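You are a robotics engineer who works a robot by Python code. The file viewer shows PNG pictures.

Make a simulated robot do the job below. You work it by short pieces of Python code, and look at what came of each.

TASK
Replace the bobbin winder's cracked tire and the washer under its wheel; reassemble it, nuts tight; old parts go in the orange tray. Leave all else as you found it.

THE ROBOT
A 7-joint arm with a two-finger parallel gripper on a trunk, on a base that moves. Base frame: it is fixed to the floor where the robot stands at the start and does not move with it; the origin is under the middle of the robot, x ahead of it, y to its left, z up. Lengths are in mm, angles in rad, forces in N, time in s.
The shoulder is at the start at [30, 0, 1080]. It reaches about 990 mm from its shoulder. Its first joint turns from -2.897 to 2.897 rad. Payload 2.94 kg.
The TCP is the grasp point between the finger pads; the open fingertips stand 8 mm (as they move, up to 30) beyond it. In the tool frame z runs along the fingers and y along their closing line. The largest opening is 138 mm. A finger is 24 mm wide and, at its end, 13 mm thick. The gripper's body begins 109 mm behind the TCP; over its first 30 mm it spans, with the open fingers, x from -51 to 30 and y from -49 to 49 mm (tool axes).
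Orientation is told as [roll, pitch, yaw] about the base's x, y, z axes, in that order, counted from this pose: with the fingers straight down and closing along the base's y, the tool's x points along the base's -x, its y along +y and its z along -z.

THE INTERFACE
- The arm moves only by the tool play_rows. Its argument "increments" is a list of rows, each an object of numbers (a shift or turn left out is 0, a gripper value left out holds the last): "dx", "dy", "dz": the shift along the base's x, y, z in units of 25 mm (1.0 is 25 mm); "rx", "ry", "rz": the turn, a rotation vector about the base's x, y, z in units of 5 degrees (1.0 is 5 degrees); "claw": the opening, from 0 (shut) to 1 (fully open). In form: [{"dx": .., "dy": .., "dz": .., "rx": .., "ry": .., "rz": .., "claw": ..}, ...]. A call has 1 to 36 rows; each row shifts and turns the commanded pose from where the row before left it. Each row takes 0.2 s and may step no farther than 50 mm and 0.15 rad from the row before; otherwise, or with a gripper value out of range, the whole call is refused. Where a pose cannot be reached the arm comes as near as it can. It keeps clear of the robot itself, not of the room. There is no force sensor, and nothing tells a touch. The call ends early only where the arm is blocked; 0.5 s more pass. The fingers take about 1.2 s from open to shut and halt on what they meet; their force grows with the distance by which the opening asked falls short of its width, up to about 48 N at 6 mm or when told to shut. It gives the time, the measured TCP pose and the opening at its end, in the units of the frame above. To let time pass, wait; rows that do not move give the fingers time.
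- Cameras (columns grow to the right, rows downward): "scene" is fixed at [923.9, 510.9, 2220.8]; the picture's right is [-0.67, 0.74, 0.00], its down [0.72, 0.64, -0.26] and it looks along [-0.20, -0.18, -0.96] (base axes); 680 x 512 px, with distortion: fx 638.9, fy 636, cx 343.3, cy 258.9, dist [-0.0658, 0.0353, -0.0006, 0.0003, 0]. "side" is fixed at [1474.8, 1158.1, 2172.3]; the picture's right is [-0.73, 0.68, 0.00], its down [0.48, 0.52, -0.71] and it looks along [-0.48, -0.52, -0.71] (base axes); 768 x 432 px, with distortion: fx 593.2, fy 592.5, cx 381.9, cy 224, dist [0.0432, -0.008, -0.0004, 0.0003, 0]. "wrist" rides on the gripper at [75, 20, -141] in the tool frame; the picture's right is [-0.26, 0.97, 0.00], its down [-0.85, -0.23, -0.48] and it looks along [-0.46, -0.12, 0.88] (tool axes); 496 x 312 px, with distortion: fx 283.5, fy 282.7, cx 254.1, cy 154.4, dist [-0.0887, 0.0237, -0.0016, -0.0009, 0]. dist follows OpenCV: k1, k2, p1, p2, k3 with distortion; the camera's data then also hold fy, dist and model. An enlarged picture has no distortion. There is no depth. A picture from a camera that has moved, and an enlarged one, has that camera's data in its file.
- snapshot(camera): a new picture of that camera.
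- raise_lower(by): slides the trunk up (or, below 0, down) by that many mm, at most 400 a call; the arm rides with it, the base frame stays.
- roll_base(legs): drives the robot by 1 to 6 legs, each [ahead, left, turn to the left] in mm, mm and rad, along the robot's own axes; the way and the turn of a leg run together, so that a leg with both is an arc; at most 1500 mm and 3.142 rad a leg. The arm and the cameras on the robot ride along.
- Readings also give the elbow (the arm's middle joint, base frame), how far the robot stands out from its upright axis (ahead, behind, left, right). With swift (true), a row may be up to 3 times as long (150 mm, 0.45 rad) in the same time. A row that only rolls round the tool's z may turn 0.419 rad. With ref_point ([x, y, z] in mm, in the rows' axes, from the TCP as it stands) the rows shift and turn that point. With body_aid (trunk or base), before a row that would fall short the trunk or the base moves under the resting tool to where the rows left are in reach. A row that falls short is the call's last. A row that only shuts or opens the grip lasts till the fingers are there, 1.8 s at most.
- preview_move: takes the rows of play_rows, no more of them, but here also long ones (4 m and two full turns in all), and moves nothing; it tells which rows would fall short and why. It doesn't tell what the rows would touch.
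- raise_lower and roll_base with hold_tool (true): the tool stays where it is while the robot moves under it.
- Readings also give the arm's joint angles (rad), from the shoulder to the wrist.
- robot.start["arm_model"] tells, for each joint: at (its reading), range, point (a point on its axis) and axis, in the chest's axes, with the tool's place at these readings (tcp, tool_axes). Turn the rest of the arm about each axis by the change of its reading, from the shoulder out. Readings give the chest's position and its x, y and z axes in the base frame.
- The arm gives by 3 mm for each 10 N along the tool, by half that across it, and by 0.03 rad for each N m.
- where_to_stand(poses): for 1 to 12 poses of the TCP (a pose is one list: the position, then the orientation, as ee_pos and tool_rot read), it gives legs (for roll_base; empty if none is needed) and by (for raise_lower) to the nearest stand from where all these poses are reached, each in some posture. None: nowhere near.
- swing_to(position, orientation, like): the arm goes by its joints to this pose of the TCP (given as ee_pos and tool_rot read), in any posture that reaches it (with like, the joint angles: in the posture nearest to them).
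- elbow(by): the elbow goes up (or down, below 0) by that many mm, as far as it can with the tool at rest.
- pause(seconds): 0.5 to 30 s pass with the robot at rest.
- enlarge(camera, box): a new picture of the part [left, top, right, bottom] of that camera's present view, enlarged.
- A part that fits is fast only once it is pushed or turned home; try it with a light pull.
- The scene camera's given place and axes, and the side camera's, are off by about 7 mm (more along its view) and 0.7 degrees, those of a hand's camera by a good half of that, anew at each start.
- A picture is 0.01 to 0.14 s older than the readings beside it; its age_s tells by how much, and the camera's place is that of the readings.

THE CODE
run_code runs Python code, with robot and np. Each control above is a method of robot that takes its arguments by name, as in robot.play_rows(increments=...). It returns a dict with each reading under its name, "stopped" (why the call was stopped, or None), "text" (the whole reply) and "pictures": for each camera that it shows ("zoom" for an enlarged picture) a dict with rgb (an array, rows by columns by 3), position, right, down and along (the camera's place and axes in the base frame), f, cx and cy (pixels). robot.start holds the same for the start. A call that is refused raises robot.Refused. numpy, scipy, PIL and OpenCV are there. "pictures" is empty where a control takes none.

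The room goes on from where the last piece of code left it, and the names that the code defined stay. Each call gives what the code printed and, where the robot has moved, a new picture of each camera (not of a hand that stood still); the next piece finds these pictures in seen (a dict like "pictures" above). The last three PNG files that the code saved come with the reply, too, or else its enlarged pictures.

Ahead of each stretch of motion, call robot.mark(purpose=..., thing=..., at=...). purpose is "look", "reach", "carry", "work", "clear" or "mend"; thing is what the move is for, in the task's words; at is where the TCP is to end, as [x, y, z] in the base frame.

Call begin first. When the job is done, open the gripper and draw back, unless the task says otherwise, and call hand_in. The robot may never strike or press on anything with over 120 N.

Request:
begin()

```text
The code runs in /workdir/runs/start0.
time: 0.0
ee_pos: [387.1, 192.6, 1080.7]
tool_rot: [-0.001, 0.0, 0.001]
gripper_width: 138.1
joint angles: [-0.635, 0.084, -0.15, 1.822, 0.014, 1.237, 0.482]
elbow: [85.7, 32.8, 1437.0]
trunk travel left (down, up): [-300.0, 154.0]
robot x, y, heading: [-1.6, 3.0, -0.001]
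stands out: [438.0, 283.0, 285.0, 283.0]
chest position: [0.2, 0.6, 1080.2]
chest axes: [[1.0, 0.0, 0.0], [0.0, 1.0, 0.0], [0.0, 0.0, 1.0]]
at 0 s; pictures: scene, wrist, side
```

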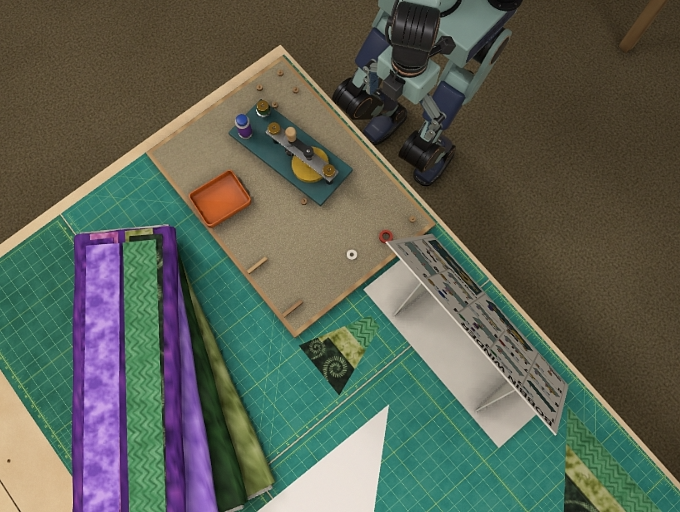

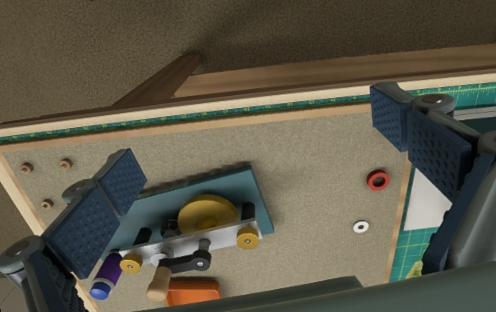

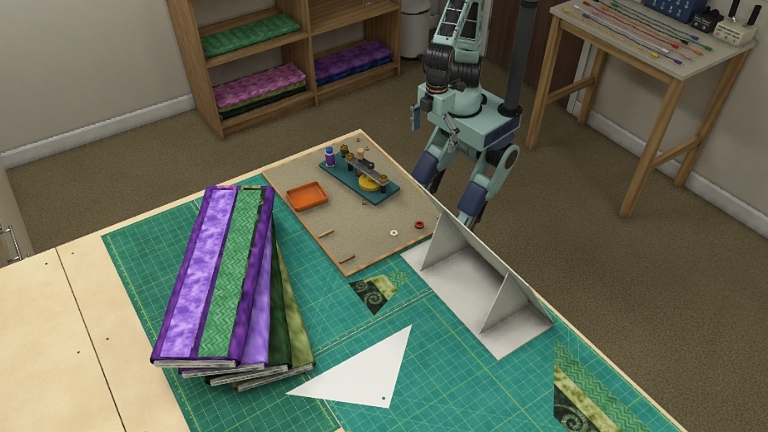

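```python
import numpy as np, cv2
from PIL import Image
print(robot.start.keys())
print({k:v for k,v in robot.start.items() if k not in('pictures',)})
for k,v in robot.start['pictures'].items(): print(k,{a:b for a,b in v.items() if a!='rgb'})
def save(p,n): Image.fromarray(p['rgb']).save(n)
z1=robot.enlarge(camera='scene',box=[215,70,375,215])['pictures']['zoom'];save(z1,'a.png')
z2=robot.enlarge(camera='scene',box=[380,220,580,440])['pictures']['zoom'];save(z2,'b.png')
z3=robot.enlarge(camera='side',box=[305,130,415,210])['pictures']['zoom'];save(z3,'c.png')
print({a:b for a,b in z1.items() if a!='rgb'},z1['rgb'].shape)
```

```text
dict_keys(['stopped', 'text', 'time', 'ee_pos', 'tool_rot', 'gripper_width', 'joint angles', 'elbow', 'trunk travel left (down, up)', 'robot x, y, heading', 'stands out', 'chest position', 'chest axes', 'pictures', 'arm_model'])
{'stopped': None, 'text': 'time: 0.0\nee_pos: [387.1, 192.6, 1080.7]\ntool_rot: [-0.001, 0.0, 0.001]\ngripper_width: 138.1\njoint angles: [-0.635, 0.084, -0.15, 1.822, 0.014, 1.237, 0.482]\nelbow: [85.7, 32.8, 1437.0]\ntrunk travel left (down, up): [-300.0, 154.0]\nrobot x, y, heading: [-1.6, 3.0, -0.001]\nstands out: [438.0, 283.0, 285.0, 283.0]\nchest position: [0.2, 0.6, 1080.2]\nchest axes: [[1.0, 0.0, 0.0], [0.0, 1.0, 0.0], [0.0, 0.0, 1.0]]', 'time': 0.0, 'ee_pos': [387.1, 192.6, 1080.7], 'tool_rot': [-0.001, 0.0, 0.001], 'gripper_width': 138.1, 'joint angles': [-0.635, 0.084, -0.15, 1.822, 0.014, 1.237, 0.482], 'elbow': [85.7, 32.8, 1437.0], 'trunk travel left (down, up)': [-300.0, 154.0], 'robot x, y, heading': [-1.6, 3.0, -0.001], 'stands out': [438.0, 283.0, 285.0, 283.0], 'chest position': [0.2, 0.6, 1080.2], 'chest axes': [[1.0, 0.0, 0.0], [0.0, 1.0, 0.0], [0.0, 0.0, 1.0]], 'arm_model': {'at': [-0.63565, 0.08395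, -0.1508, 1.82177, 0.01344, 1.23691, 0.48101], 'range': [[-2.86234, 2.86234], [-1.46608, 2.05949], [-2.56563, 2.56563], [0.03491, 2.56563], [-2.86234, 2.86234], [-2.00713, 2.00713], [-3.00197, 3.00197]], 'point': [[30.0, 0.0, -140.0], [30.0, 0.0, 0.0], [37.3, 5.4, 107.6], [84.5, 33.8, 355.9], [188.0, 88.4, 351.5], [387.3, 192.4, 273.5], [387.3, 192.4, 203.5]], 'axis': [[0.0, 0.0, -1.0], [-0.5937, 0.8047, 0.0], [0.0675, 0.0498, 0.9965], [-0.4665, 0.8844, -0.0126], [0.8376, 0.4371, -0.3278], [-0.4626, 0.8866, 0.0002], [-0.0001, 0.0001, -1.0]], 'slides': [False, False, False, False, False, False, False], 'tcp': [387.3, 192.4, 1.5], 'tool_axes': [[-1.0, 0.0001, 0.0001], [0.0001, 1.0, 0.0001], [-0.0001, 0.0001, -1.0]]}}
scene {'position': array([ 923.9,  510.9, 2220.8]), 'right': array([-0.6681,  0.7441,  0.    ]), 'down': array([ 0.718 ,  0.6446, -0.2625]), 'along': array([-0.1953, -0.1754, -0.9649]), 'f': 638.9, 'cx': 343.3, 'cy': 258.9, 'fy': 636.0, 'dist': array([-0.0658,  0.0353, -0.0006,  0.0003,  0.    ]), 'model': 'radial', 'age_s': 0.024}
wrist {'position': array([ 313.2,  212.2, 1224.9]), 'right': array([2.629e-01, 9.649e-01, 5.000e-04]), 'down': array([ 0.8484, -0.2313,  0.4761]), 'along': array([ 0.4594, -0.1247, -0.8795]), 'f': 283.5, 'cx': 254.1, 'cy': 154.4, 'fy': 282.7, 'dist': array([-0.0887,  0.0237, -0.0016, -0.0009,  0.    ]), 'model': 'radial', 'age_s': 0.025}
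side {'position': array([1474.8, 1158.1, 2172.3]), 'right': array([-0.7336,  0.6796,  0.    ]), 'down': array([ 0.4806,  0.5187, -0.7071]), 'along': array([-0.4805, -0.5187, -0.7072]), 'f': 593.2, 'cx': 381.9, 'cy': 224.0, 'fy': 592.5, 'dist': array([ 0.0432, -0.008 , -0.0004,  0.0003,  0.    ]), 'model': 'radial', 'age_s': 0.024}
{'position': array([ 923.9,  510.9, 2220.8]), 'right': array([-0.6681,  0.7441,  0.    ]), 'down': array([ 0.718 ,  0.6446, -0.2625]), 'along': array([-0.1953, -0.1754, -0.9649]), 'f': 2229.3, 'cx': 510.1, 'cy': 667.1, 'age_s': 0.024} (513, 680, 3)
at 0 s; pictures: a.png, b.png, c.png
```

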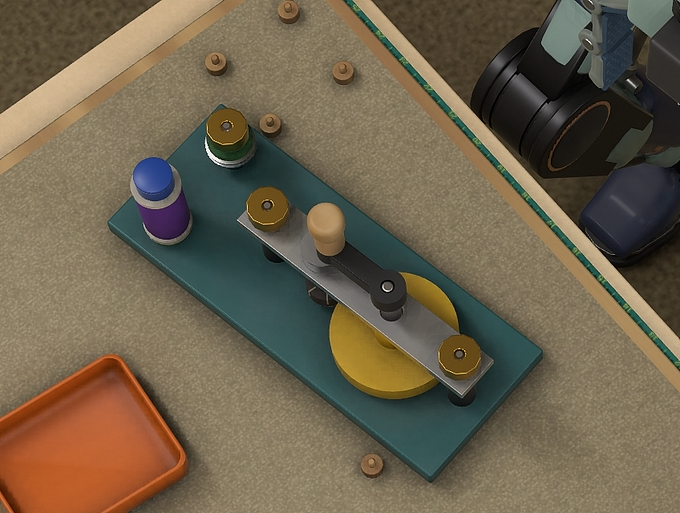

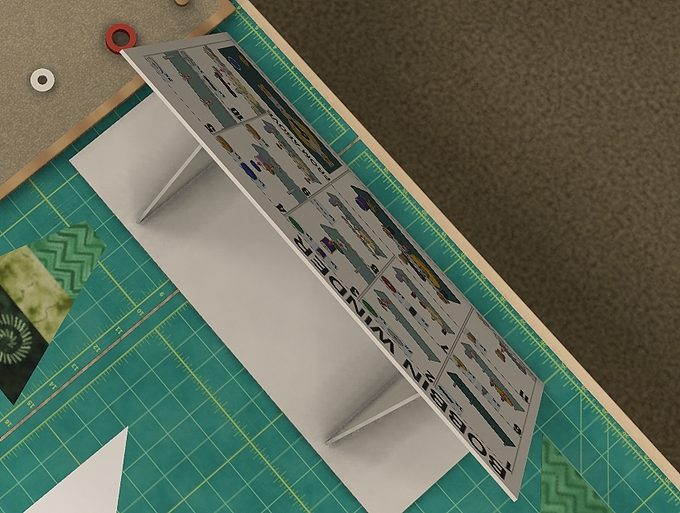

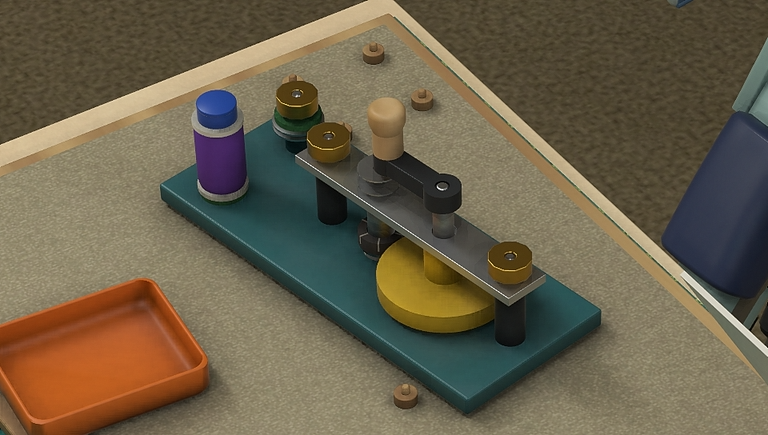

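```python
def ray(p,u,v):
    if 'dist' in p and p.get('dist') is not None:
        K=np.array([[p['f'],0,p['cx']],[0,p.get('fy',p['f']),p['cy']],[0,0,1]])
        xy=cv2.undistortPoints(np.array([[[u,v]]],float),K,np.array(p['dist'],float))[0,0]
    else: xy=np.array([(u-p['cx'])/p['f'],(v-p['cy'])/p['f']])
    d=np.array(p['along'])+xy[0]*np.array(p['right'])+xy[1]*np.array(p['down'])
    return np.array(p['position'],float),d/np.linalg.norm(d)
def proj(p,X):
    X=np.atleast_2d(np.array(X,float))-p['position']
    c=np.stack([X@p['right'],X@p['down'],X@p['along']],-1)
    x=c[:,0]/c[:,2];y=c[:,1]/c[:,2]
    if 'dist' in p and p.get('dist') is not None:
        k1,k2,p1,p2,k3=p['dist'];r2=x*x+y*y;k=1+k1*r2+k2*r2*r2+k3*r2**3
        x,y=x*k+2*p1*x*y+p2*(r2+2*x*x),y*k+p1*(r2+2*y*y)+2*p2*x*y
    return np.stack([p['f']*x+p['cx'],p.get('fy',p['f'])*y+p['cy']],-1)
def onz(p,u,v,z):
    o,d=ray(p,u,v);return o+d*(z-o[2])/d[2]
def tri(obs):
    A=np.zeros((3,3));b=np.zeros(3)
    R=[ray(*o) for o in obs]
    for o,d in R:
        M=np.eye(3)-np.outer(d,d);A+=M;b+=M@o
    X=np.linalg.solve(A,b)
    return X,[float(np.linalg.norm(np.cross(X-o,d))) for o,d in R]
# card corners in z2
src=np.float32([[517,501],[122,51],[226,32],[545,381]])
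# world position of corners is unknown; homography suffices
W,H=1600,900
dst=np.float32([[0,0],[W,0],[W,H],[0,H]])
Hm=cv2.getPerspectiveTransform(dst,src)
gx,gy=np.meshgrid(np.arange(W),np.arange(H))
pts=cv2.perspectiveTransform(np.stack([gx,gy],-1).reshape(-1,1,2).astype(np.float32),Hm).reshape(-1,2)
nx=(pts[:,0]-z2['cx'])/z2['f'];ny=(pts[:,1]-z2['cy'])/z2['f']
out=np.zeros((H*W,3));wt=np.zeros(H*W)
for box in [[385,225,485,300],[420,255,520,330],[450,290,550,365],[480,325,580,400],[490,365,590,440],[410,280,510,355],[455,340,555,415]]:
    z=robot.enlarge(camera='scene',box=box)['pictures']['zoom']
    u=(nx*z['f']+z['cx']).astype(np.float32);v=(ny*z['f']+z['cy']).astype(np.float32)
    h,w=z['rgb'].shape[:2]
    im=cv2.remap(z['rgb'],u.reshape(H,W),v.reshape(H,W),cv2.INTER_CUBIC).reshape(-1,3)
    ww=np.clip(np.minimum(np.minimum(u,w-1-u),np.minimum(v,h-1-v))-2,0,20)
    out+=im*ww[:,None];wt+=ww
    print(z['f'],h,w)
card=(out/np.maximum(wt,1e-6)[:,None]).reshape(H,W,3)
card=np.clip(card*1.7,0,255).astype(np.uint8)
Image.fromarray(card).save('card.png')
```

```text
4325.1 513 680
4307.1 513 680
4278.8 513 680
4254.2 513 680
4233.5 513 680
4307.1 513 680
4264.8 513 680
at 0 s; pictures: card.png
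```

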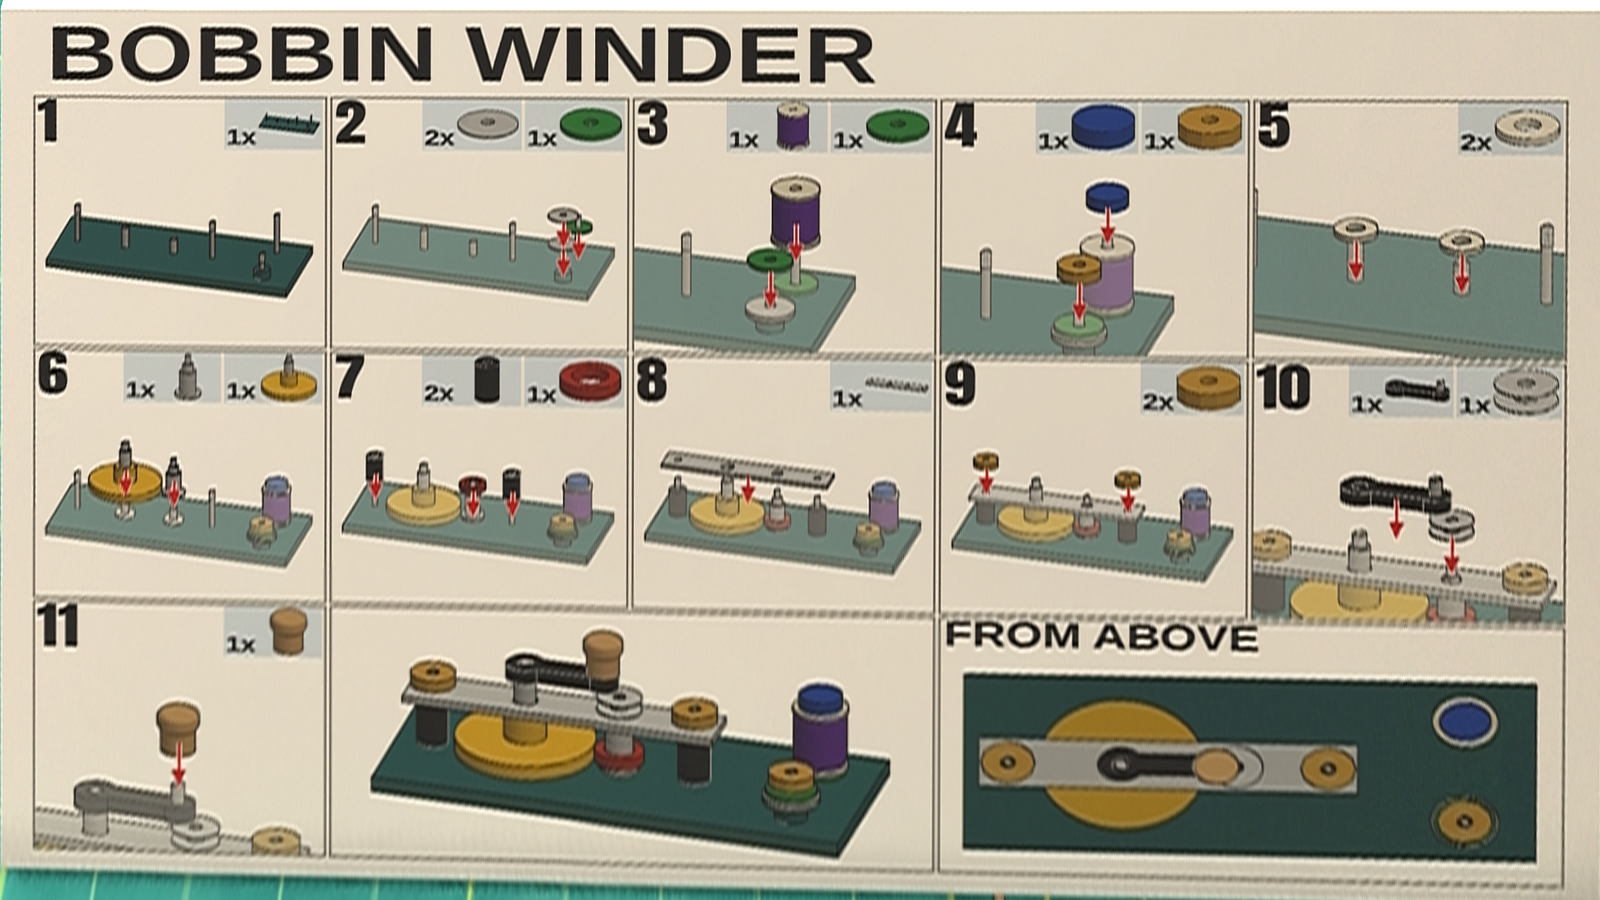

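```python
Image.fromarray(card[350:900,0:950]).resize((1900,1100),Image.LANCZOS).save('a.png')
zs=robot.enlarge(camera='scene',box=[255,112,345,190])['pictures']['zoom'];
zd=robot.enlarge(camera='side',box=[335,143,400,200])['pictures']['zoom'];
def up(p,n,s=2,box=None):
    im=Image.fromarray(p['rgb'] if isinstance(p,dict) else p)
    if box: im=im.crop(box)
    im.resize((int(im.width*s),int(im.height*s)),Image.LANCZOS).save(n)
up(zs,'b.png');up(zd,'c.png')
print(zs['f'],zd['f'])
```

```text
4156.3 4532.2
at 0 s; pictures: a.png, b.png, c.png
```

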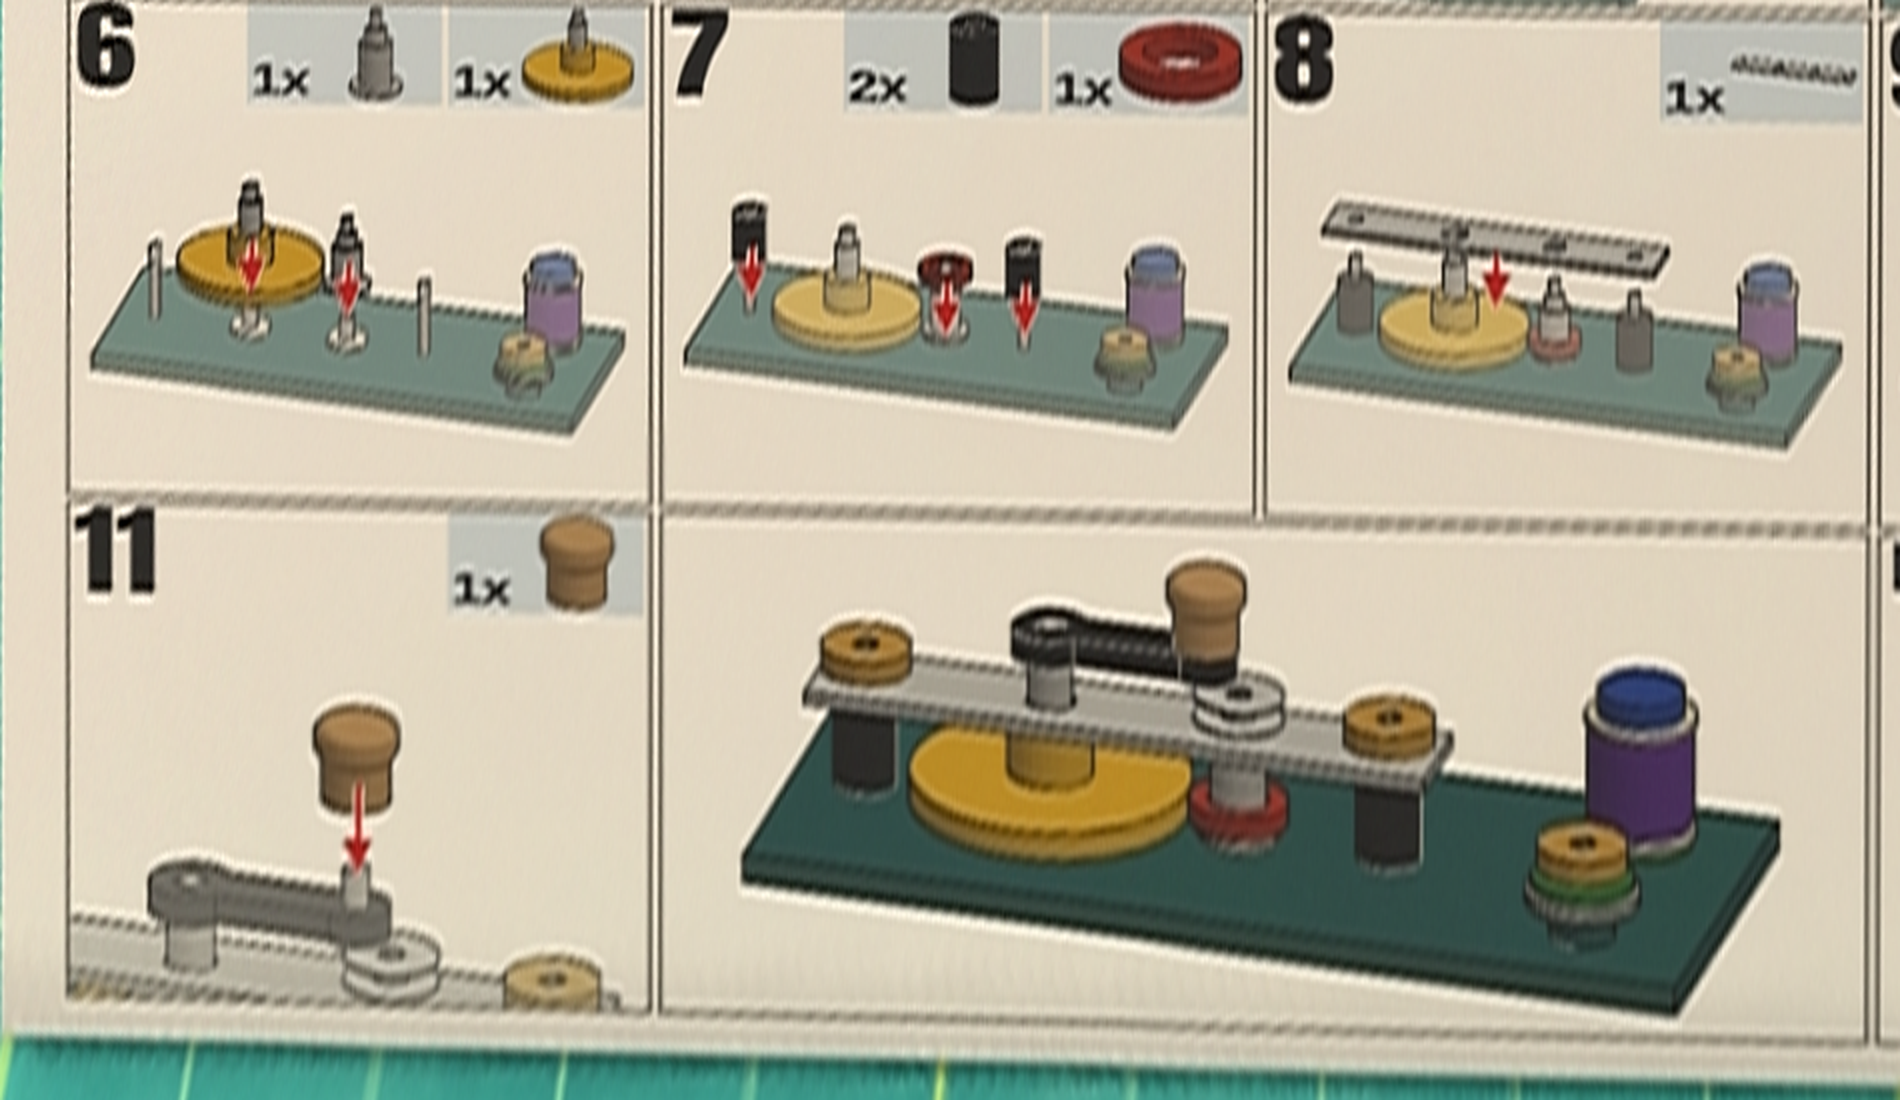

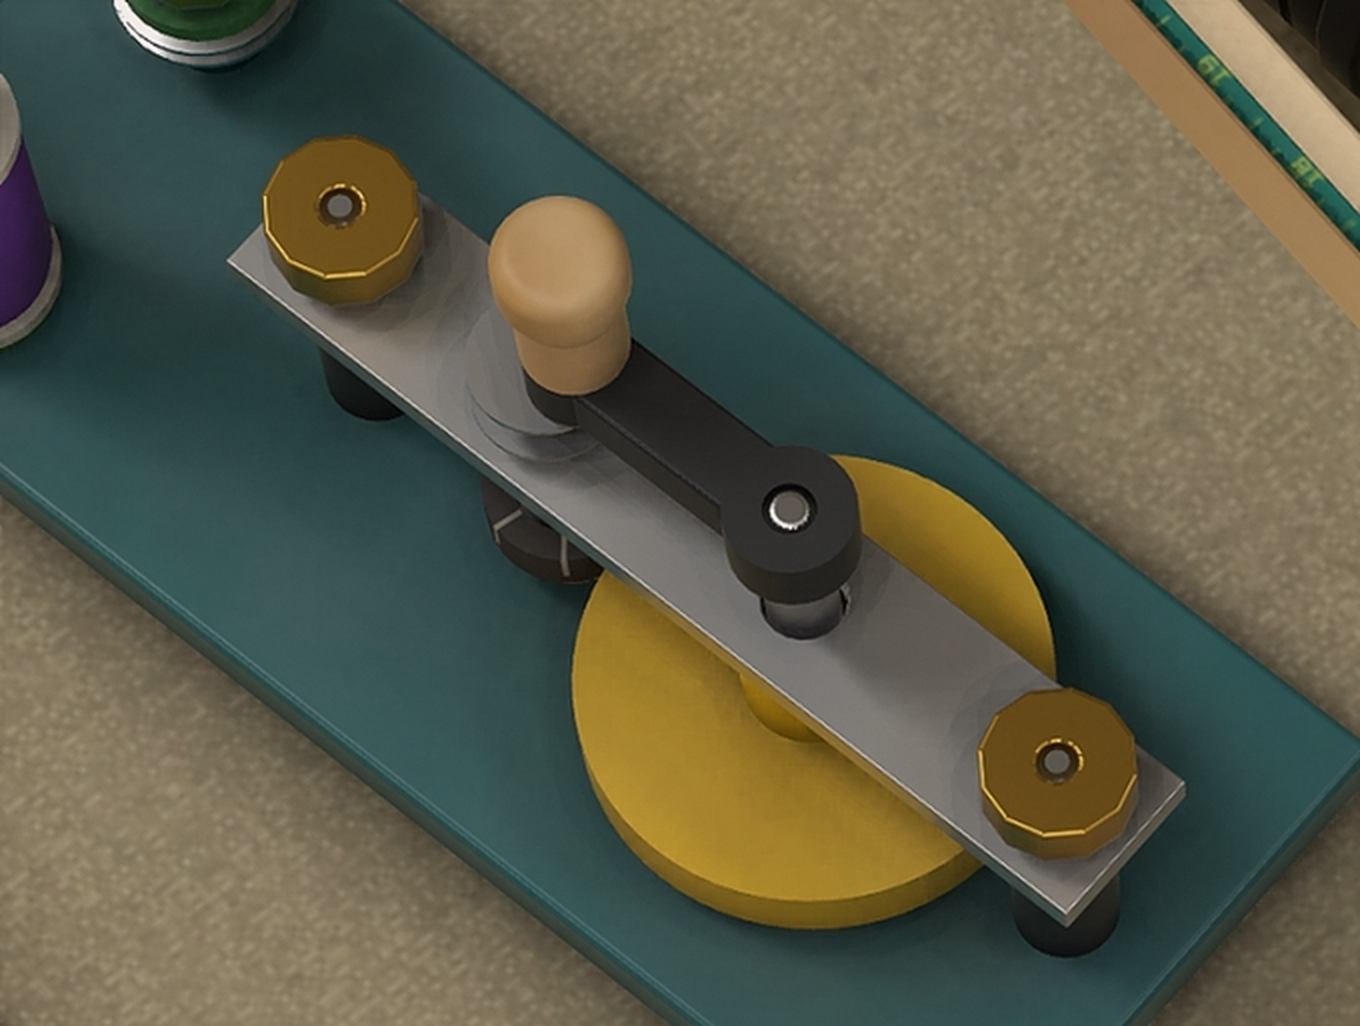

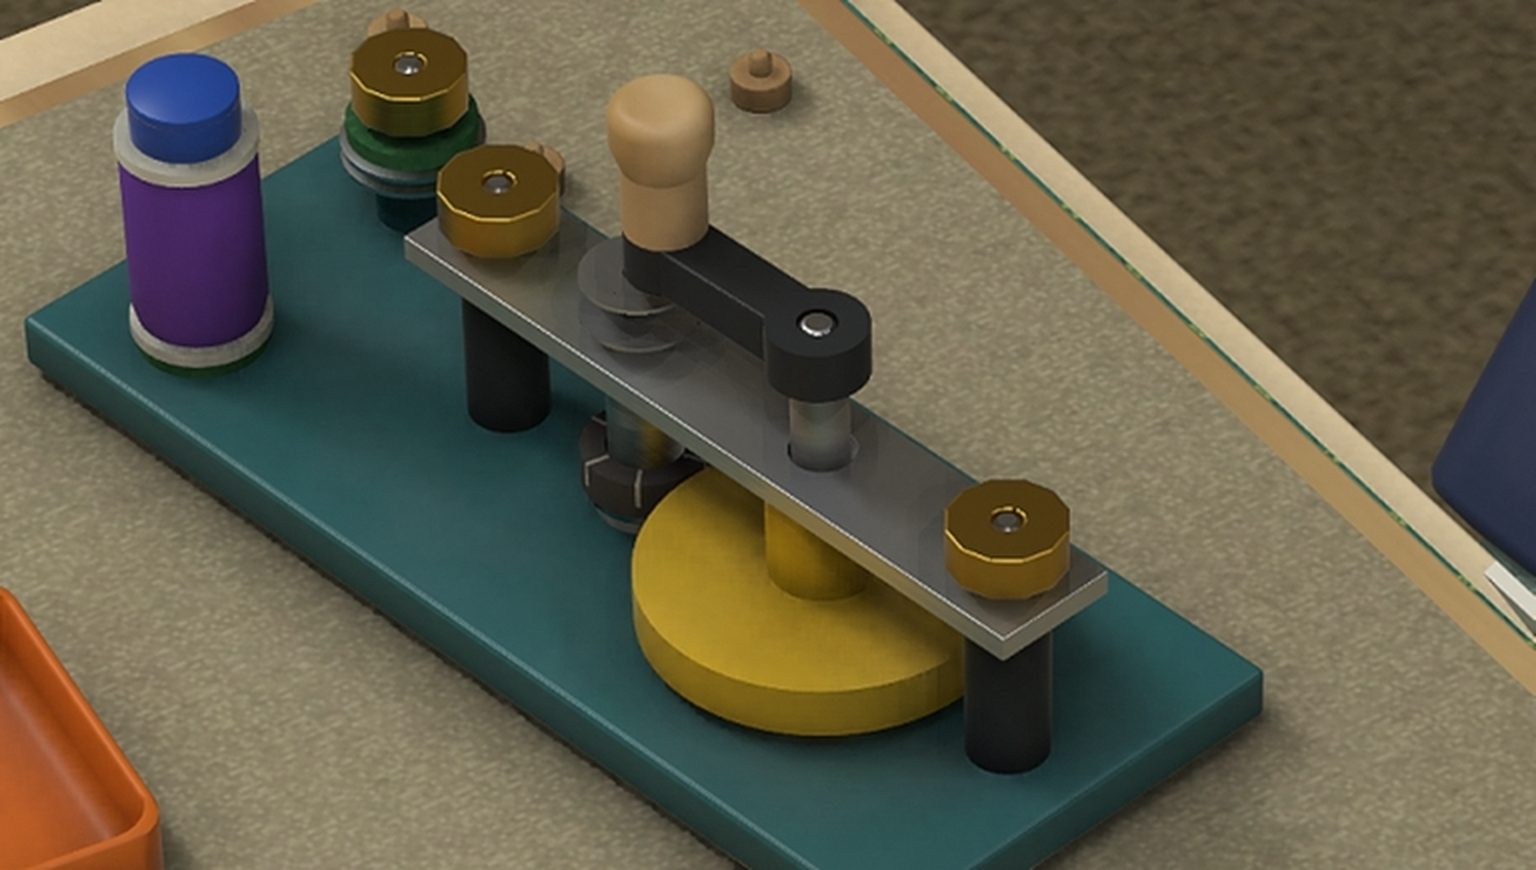

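```python
zA=robot.enlarge(camera='scene',box=[335,200,435,275])['pictures']['zoom'];up(zA,'a.png',1.5)
zB=robot.enlarge(camera='side',box=[310,195,440,280])['pictures']['zoom'];up(zB,'b.png',1.5)
zC=robot.enlarge(camera='scene',box=[140,40,440,340])['pictures']['zoom'];up(zC,'c.png',2)
```

```text
at 0 s; pictures: a.png, b.png, c.png
```

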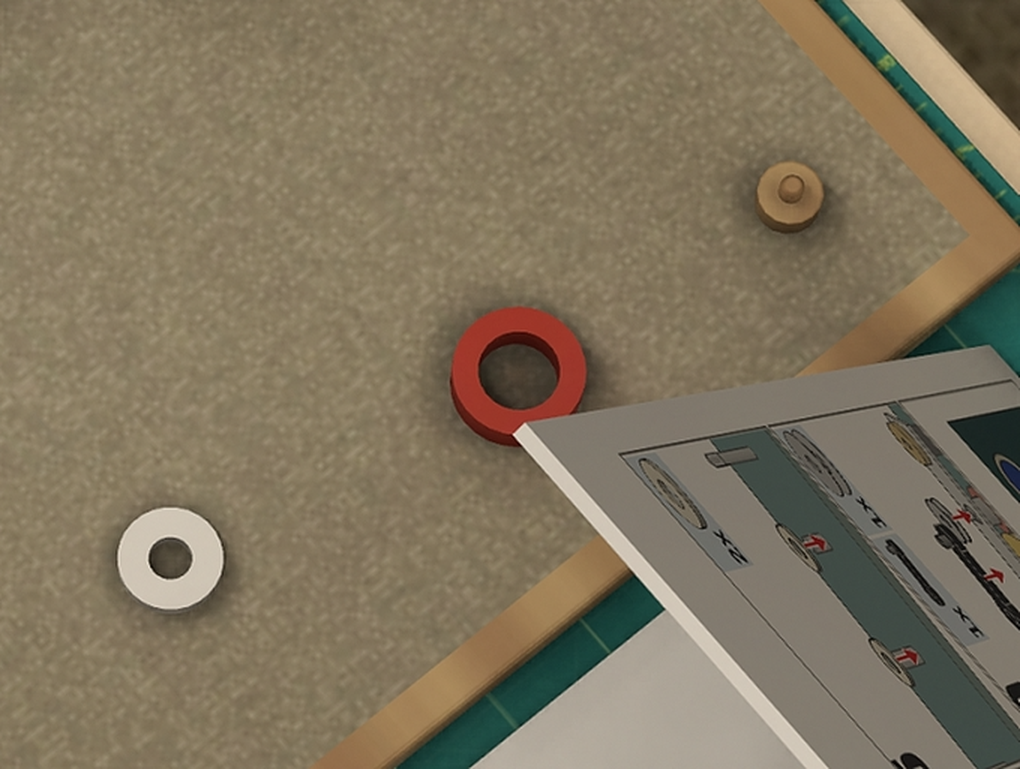

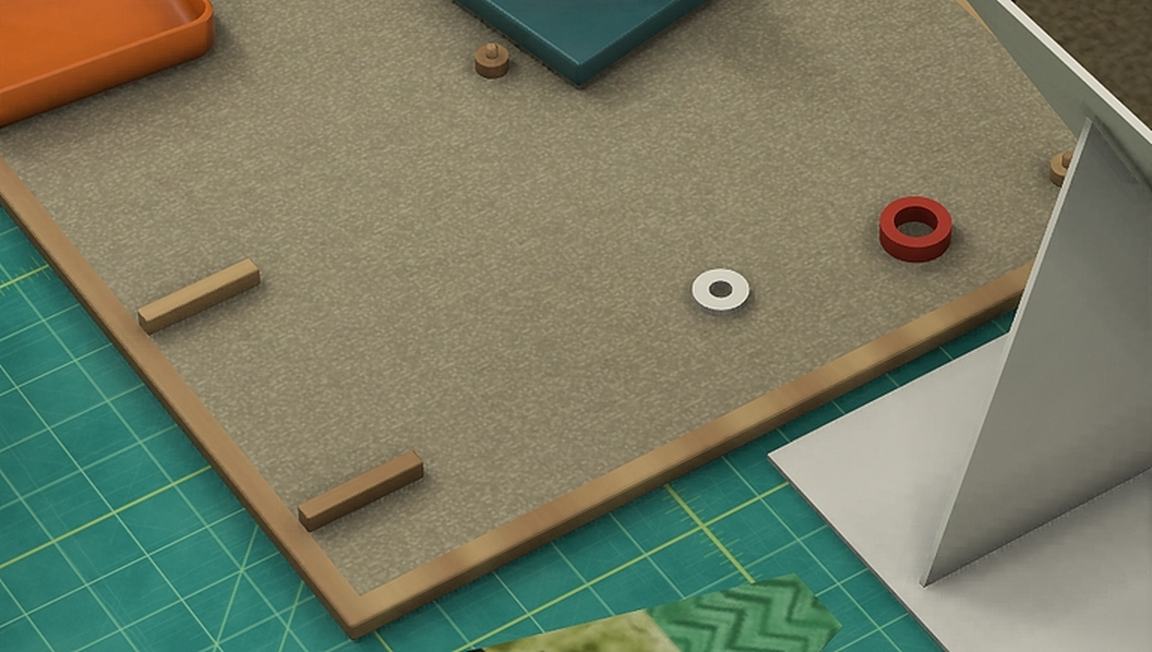

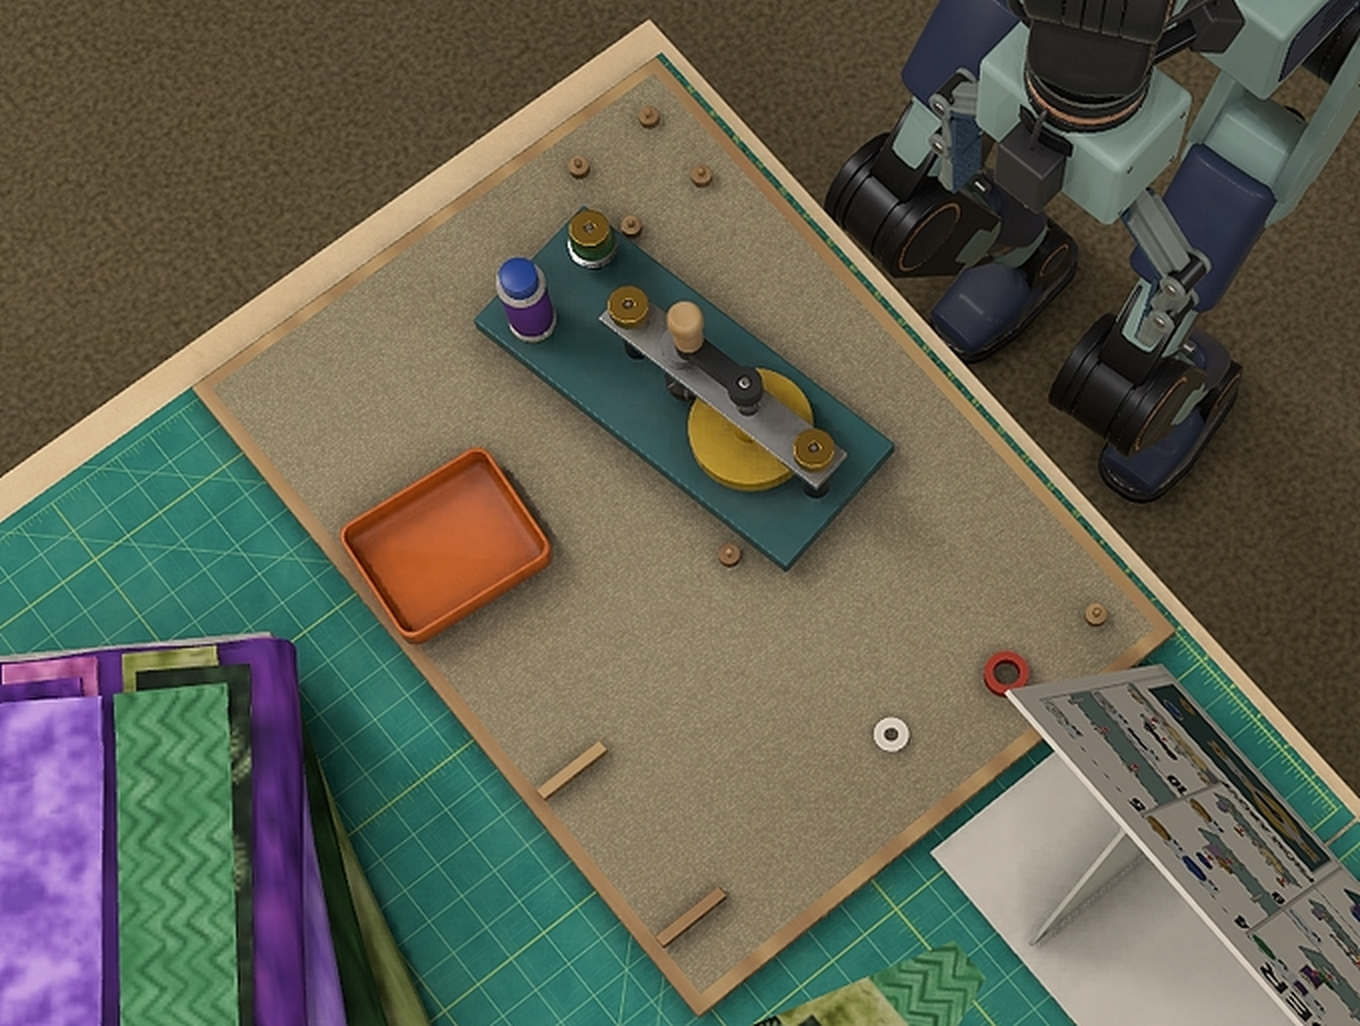

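```python
zw1=robot.enlarge(camera='wrist',box=[85,170,285,305])['pictures']['zoom'];up(zw1,'a.png',3)
zw2=robot.enlarge(camera='wrist',box=[320,150,430,250])['pictures']['zoom'];up(zw2,'b.png',2)
zw3=robot.enlarge(camera='wrist',box=[0,130,160,240])['pictures']['zoom'];up(zw3,'c.png',2)
print({a:b for a,b in zw1.items() if a!='rgb'},zw1['rgb'].shape)
```

```text
{'position': array([ 313.2,  212.2, 1224.9]), 'right': array([2.629e-01, 9.649e-01, 5.000e-04]), 'down': array([ 0.8484, -0.2313,  0.4761]), 'along': array([ 0.4594, -0.1247, -0.8795]), 'f': 613.7, 'cx': 406.2, 'cy': -34.0, 'age_s': 0.025} (312, 496, 3)
at 0 s; pictures: a.png, b.png, c.png
```

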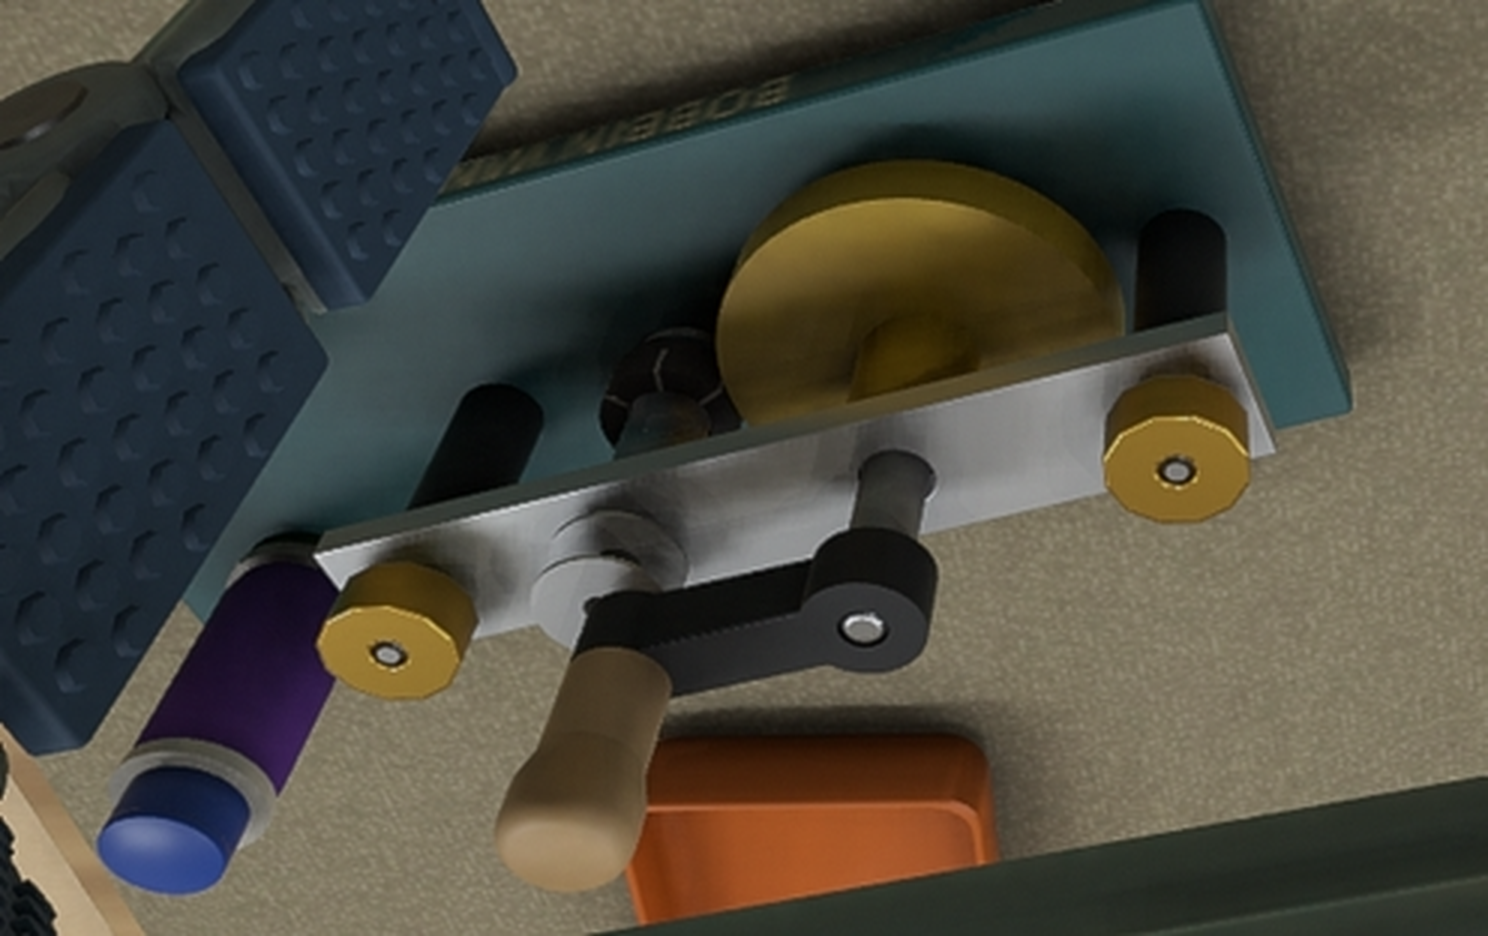

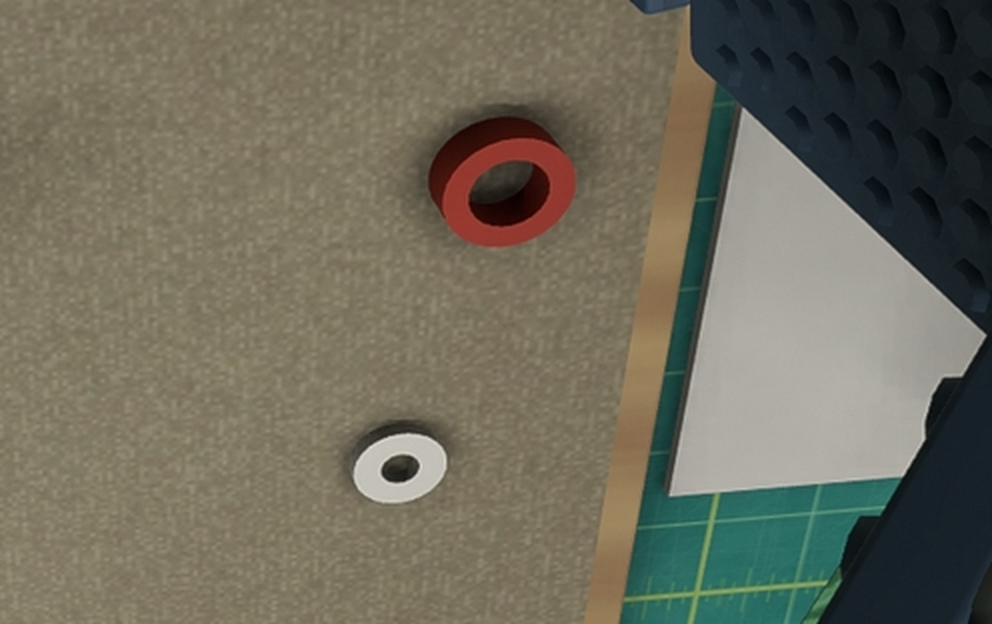

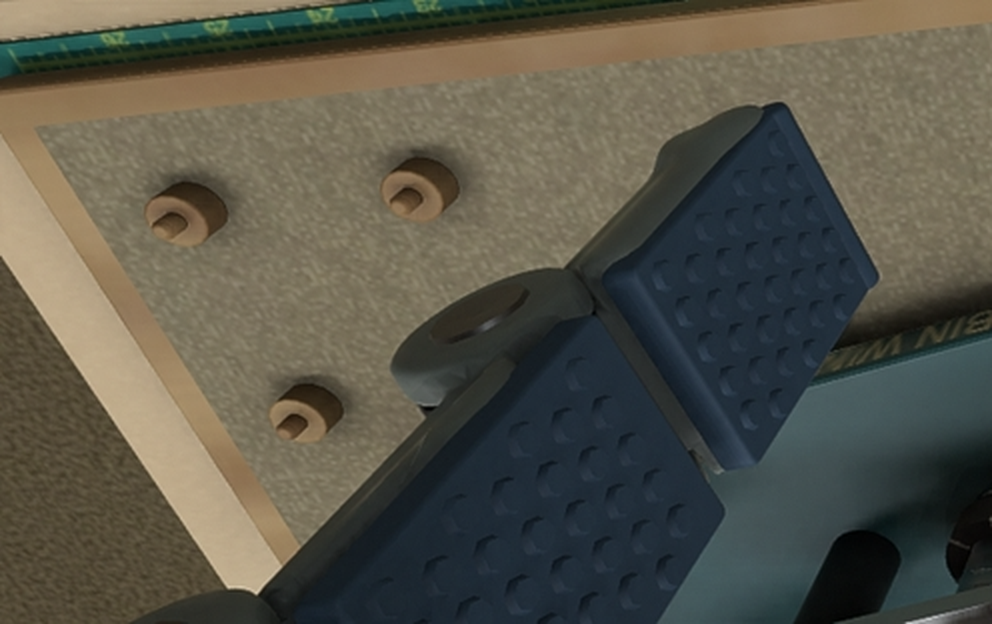

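```python
def px(p,u,v,s): return (p,(u+.5)/s-.5,(v+.5)/s-.5)
OBS={
'nutA':[('scene',px(zs,1057,762,2)),('side',px(zd,1008,521,2)),('w',px(zw1,1176,470,3))],
'nutB':[('scene',px(zs,340,206,2)),('side',px(zd,498,184,2)),('w',px(zw1,388,654,3))],
'shaft':[('scene',px(zs,789,510,2)),('side',px(zd,817,323,2)),('w',px(zw1,863,627,3))],
'br1':[('scene',px(zs,1067,915,2)),('side',px(zd,1003,640,2)),('w',px(zw1,1275,452,3))],
'br2':[('scene',px(zs,1185,783,2)),('side',px(zd,1106,573,2)),('w',px(zw1,1228,334,3))],
'br3':[('scene',px(zs,228,262,2)),('side',px(zd,406,238,2))],
'tire':[('scene',px(zA,519,370,1.5)),('side',px(zB,915,221,1.5)),('w',px(zw2,509,193,2))],
'washer':[('scene',px(zA,170,558,1.5)),('side',px(zB,720,289,1.5)),('w',px(zw2,400,468,2))],
'peg1':[('scene',px(z1,289,5,1)),('side',px(z3,373,45,1)),('w',px(zw3,160,229,2))],
'peg2':[('scene',px(z1,343,67,1)),('side',px(z3,422,91,1)),('w',px(zw3,398,207,2))],
'peg3':[('scene',px(z1,216,57,1)),('side',px(z3,293,76,1)),('w',px(zw3,285,431,2))],
'peg5':[('scene',px(z1,372,461,1)),('side',px(z3,405,387,1))],
'basec1':[('scene',px(z1,431,474,1)),('side',px(z3,469,402,1)),('w',px(zw1,1350,408,3))],
'basec2':[('scene',px(z1,542,352,1)),('side',px(zd,1262,675,2))],
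'basec3':[('scene',px(z1,109,221,1)),('side',px(zd,27,322,2))],
'tens':[('scene',px(z1,227,126,1)),('side',px(zd,408,65,2))],
'knob':[('scene',px(zs,559,258,2)),('side',px(zd,661,108,2)),('w',px(zw1,560,845,3))],
'cap':[('scene',px(z1,152,174,1)),('side',px(zd,183,88,2)),('w',px(zw1,160,853,3))],
}
for k,o in OBS.items():
    X,e=tri([a[1] for a in o]);print(k,X.round(1),np.round(e,1))
```

```text
nutA [542.5 142.2 992.2] [11.2 10.6  1.1]
nutB [547.7  -9.4 993.1] [11.9 11.4  1.3]
shaft [ 544.5   87.5 1011.4] [11.3 10.9  1.1]
br1 [556.8 156.6 978.2] [11.  10.3  1.2]
br2 [527.4 155.5 978.1] [10.8 10.2  1.1]
br3 [568.2 -15.4 989.2] [11.5 11.5]
tire [554.1 314.4 924.6] [10.7  9.   2.1]
washer [632.  286.4 920.1] [10.7  9.3  2. ]
peg1 [ 414.3 -125.3  928.2] [12.3 11.5  1.5]
peg2 [423.6 -68.2 928.3] [12.4 11.7  1.6]
peg3 [ 473.6 -134.   929.1] [12.5 11.6  1.5]
peg5 [615.3 133.8 935.7] [10.3 10.3]
basec1 [594.8 164.6 930.4] [11.1 10.6  0.7]
basec2 [492.  164.  937.4] [10.7 10.7]
basec3 [609.4 -94.9 942.7] [11.3 11.3]
tens [524.2 -67.2 981.8] [11.5 11.5]
knob [ 546.1   42.4 1041.4] [11.4 11.2  1.3]
cap [580.8 -72.2 999.9] [12.4 11.8  1.4]
at 0 s; pictures: none, as the robot has not moved
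```

```python
from scipy.spatial.transform import Rotation as Rot
from scipy.optimize import least_squares
CAL={'scene':np.zeros(6),'side':np.zeros(6),'w':np.zeros(6)}
def camR(p):
    R=np.stack([p['right'],p['down'],p['along']],1).astype(float)
    U,_,Vt=np.linalg.svd(R);return U@Vt
def fix(p,cam,cal=None):
    d=(CAL if cal is None else cal)[cam];R=camR(p)
    q=dict(p);q['position']=np.array(p['position'],float)+R@d[:3]
    R2=R@Rot.from_rotvec(d[3:]).as_matrix()
    q['right'],q['down'],q['along']=R2.T
    return q
names=list(OBS)
X0=np.array([tri([a[1] for a in OBS[k]])[0] for k in names])
def res(x):
    cal={'scene':x[:6],'side':x[6:12],'w':x[12:18]};P=x[18:].reshape(-1,3);r=[]
    for i,k in enumerate(names):
        sg=0.15 if k in('nutA','nutB','shaft','br1','br2','br3','tire','washer','tens') else 0.8
        for c,(p,u,v) in OBS[k]:
            q=fix(p,c,cal);dist=np.linalg.norm(P[i]-q['position'])
            r+=list((proj(q,P[i])[0]-[u,v])*dist/p['f']/sg)
    for c,s in(('scene',1),('side',1),('w',.55)):
        r+=list(cal[c][:3]/(np.array([4,4,7])*s))+list(cal[c][3:]/(0.007*s))
    D=dict(zip(names,P))
    r+=[(D['nutA'][2]-D['nutB'][2])/.1,(D['br1'][2]-D['br2'][2])/.2,(D['br1'][2]-D['br3'][2])/.2,(D['peg1'][2]-D['peg5'][2])/.5,(D['peg2'][2]-D['peg3'][2])/.5,(D['basec1'][2]-D['basec3'][2])/.5]
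    return np.array(r)
s=least_squares(res,np.r_[np.zeros(18),X0.ravel()],x_scale='jac')
print(s.cost);x=s.x
CAL={'scene':x[:6],'side':x[6:12],'w':x[12:18]}
for c in CAL:print(c,CAL[c][:3].round(1),np.degrees(CAL[c][3:]).round(2))
PT=dict(zip(names,x[18:].reshape(-1,3)))
for k in PT:print(k,PT[k].round(1))
S0=robot.start['pictures']
sc=fix(S0['scene'],'scene');sd=fix(S0['side'],'side')
print('card top corner',tri([px(fix(zA,'scene'),516,433,1.5),(sd,432,207)]))
print('card other',tri([px(fix(z2,'scene'),517,501,1),(sd,553,321)]))
print('board corner',tri([px(fix(zC,'scene'),703,988,2),px(fix(zB,'side'),358,595,1.5)]))
print('rail',tri([px(fix(zC,'scene'),603,745,2),px(fix(zB,'side'),255,264,1.5)]))
print('tray',tri([px(fix(z1,'scene'),112,357,1),px(fix(z3,'side'),143,281,1)]))
```

```text
19.53531169705029
scene [ 6.5 -4.7  4.7] [0.01 0.21 0.11]
side [-1.8  1.7 -5.4] [-0.01 -0.2  -0.32]
w [-0.2  1.5  2.2] [0.15 0.05 0.17]
nutA [540.8 142.3 992.2]
nutB [546.3  -9.1 992.2]
shaft [ 542.9   87.7 1011. ]
br1 [555.  156.7 978.2]
br2 [525.8 155.7 978.3]
br3 [561.5 -21.8 978.2]
tire [552.4 314.1 925. ]
washer [630.  286.1 919.7]
peg1 [ 413.4 -125.1  927.1]
peg2 [422.7 -67.7 927.7]
peg3 [ 472.6 -133.7  927.7]
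peg5 [609.6 130.  927. ]
basec1 [593.  164.6 929.9]
basec2 [486.6 161.1 931.1]
basec3 [ 602.6 -102.7  929.9]
tens [517.5 -73.9 971.1]
knob [ 544.5   42.5 1040.6]
cap [579.3 -72.2 998.1]
card top corner (array([ 577.72905846,  353.09847825, 1035.63509194]), [21.015881602089852, 21.015881602089777])
card other (array([ 652.69205901,  817.76294733, 1043.23851285]), [16.984991559453807, 16.98499155945402])
board corner (array([825.76460246, 304.30962292, 909.71871682]), [1.2687879141725316, 1.268787914172578])
rail (array([755.18234588, 156.91873967, 922.05515182]), [0.3068643195748799, 0.30686431957469756])
tray (array([668.58919543, -34.45653912, 935.05430976]), [0.523085506053016, 0.5230855060530704])
at 0 s; pictures: none, as the robot has not moved
```

```python
zE=robot.enlarge(camera='side',box=[385,180,575,370])['pictures']['zoom'];up(zE,'a.png',2)
zF=robot.enlarge(camera='side',box=[390,30,500,170])['pictures']['zoom'];up(zF,'b.png',2)
zG=robot.enlarge(camera='scene',box=[340,0,470,150])['pictures']['zoom'];up(zG,'c.png',2)
```

```text
at 0 s; pictures: a.png, b.png, c.png
```

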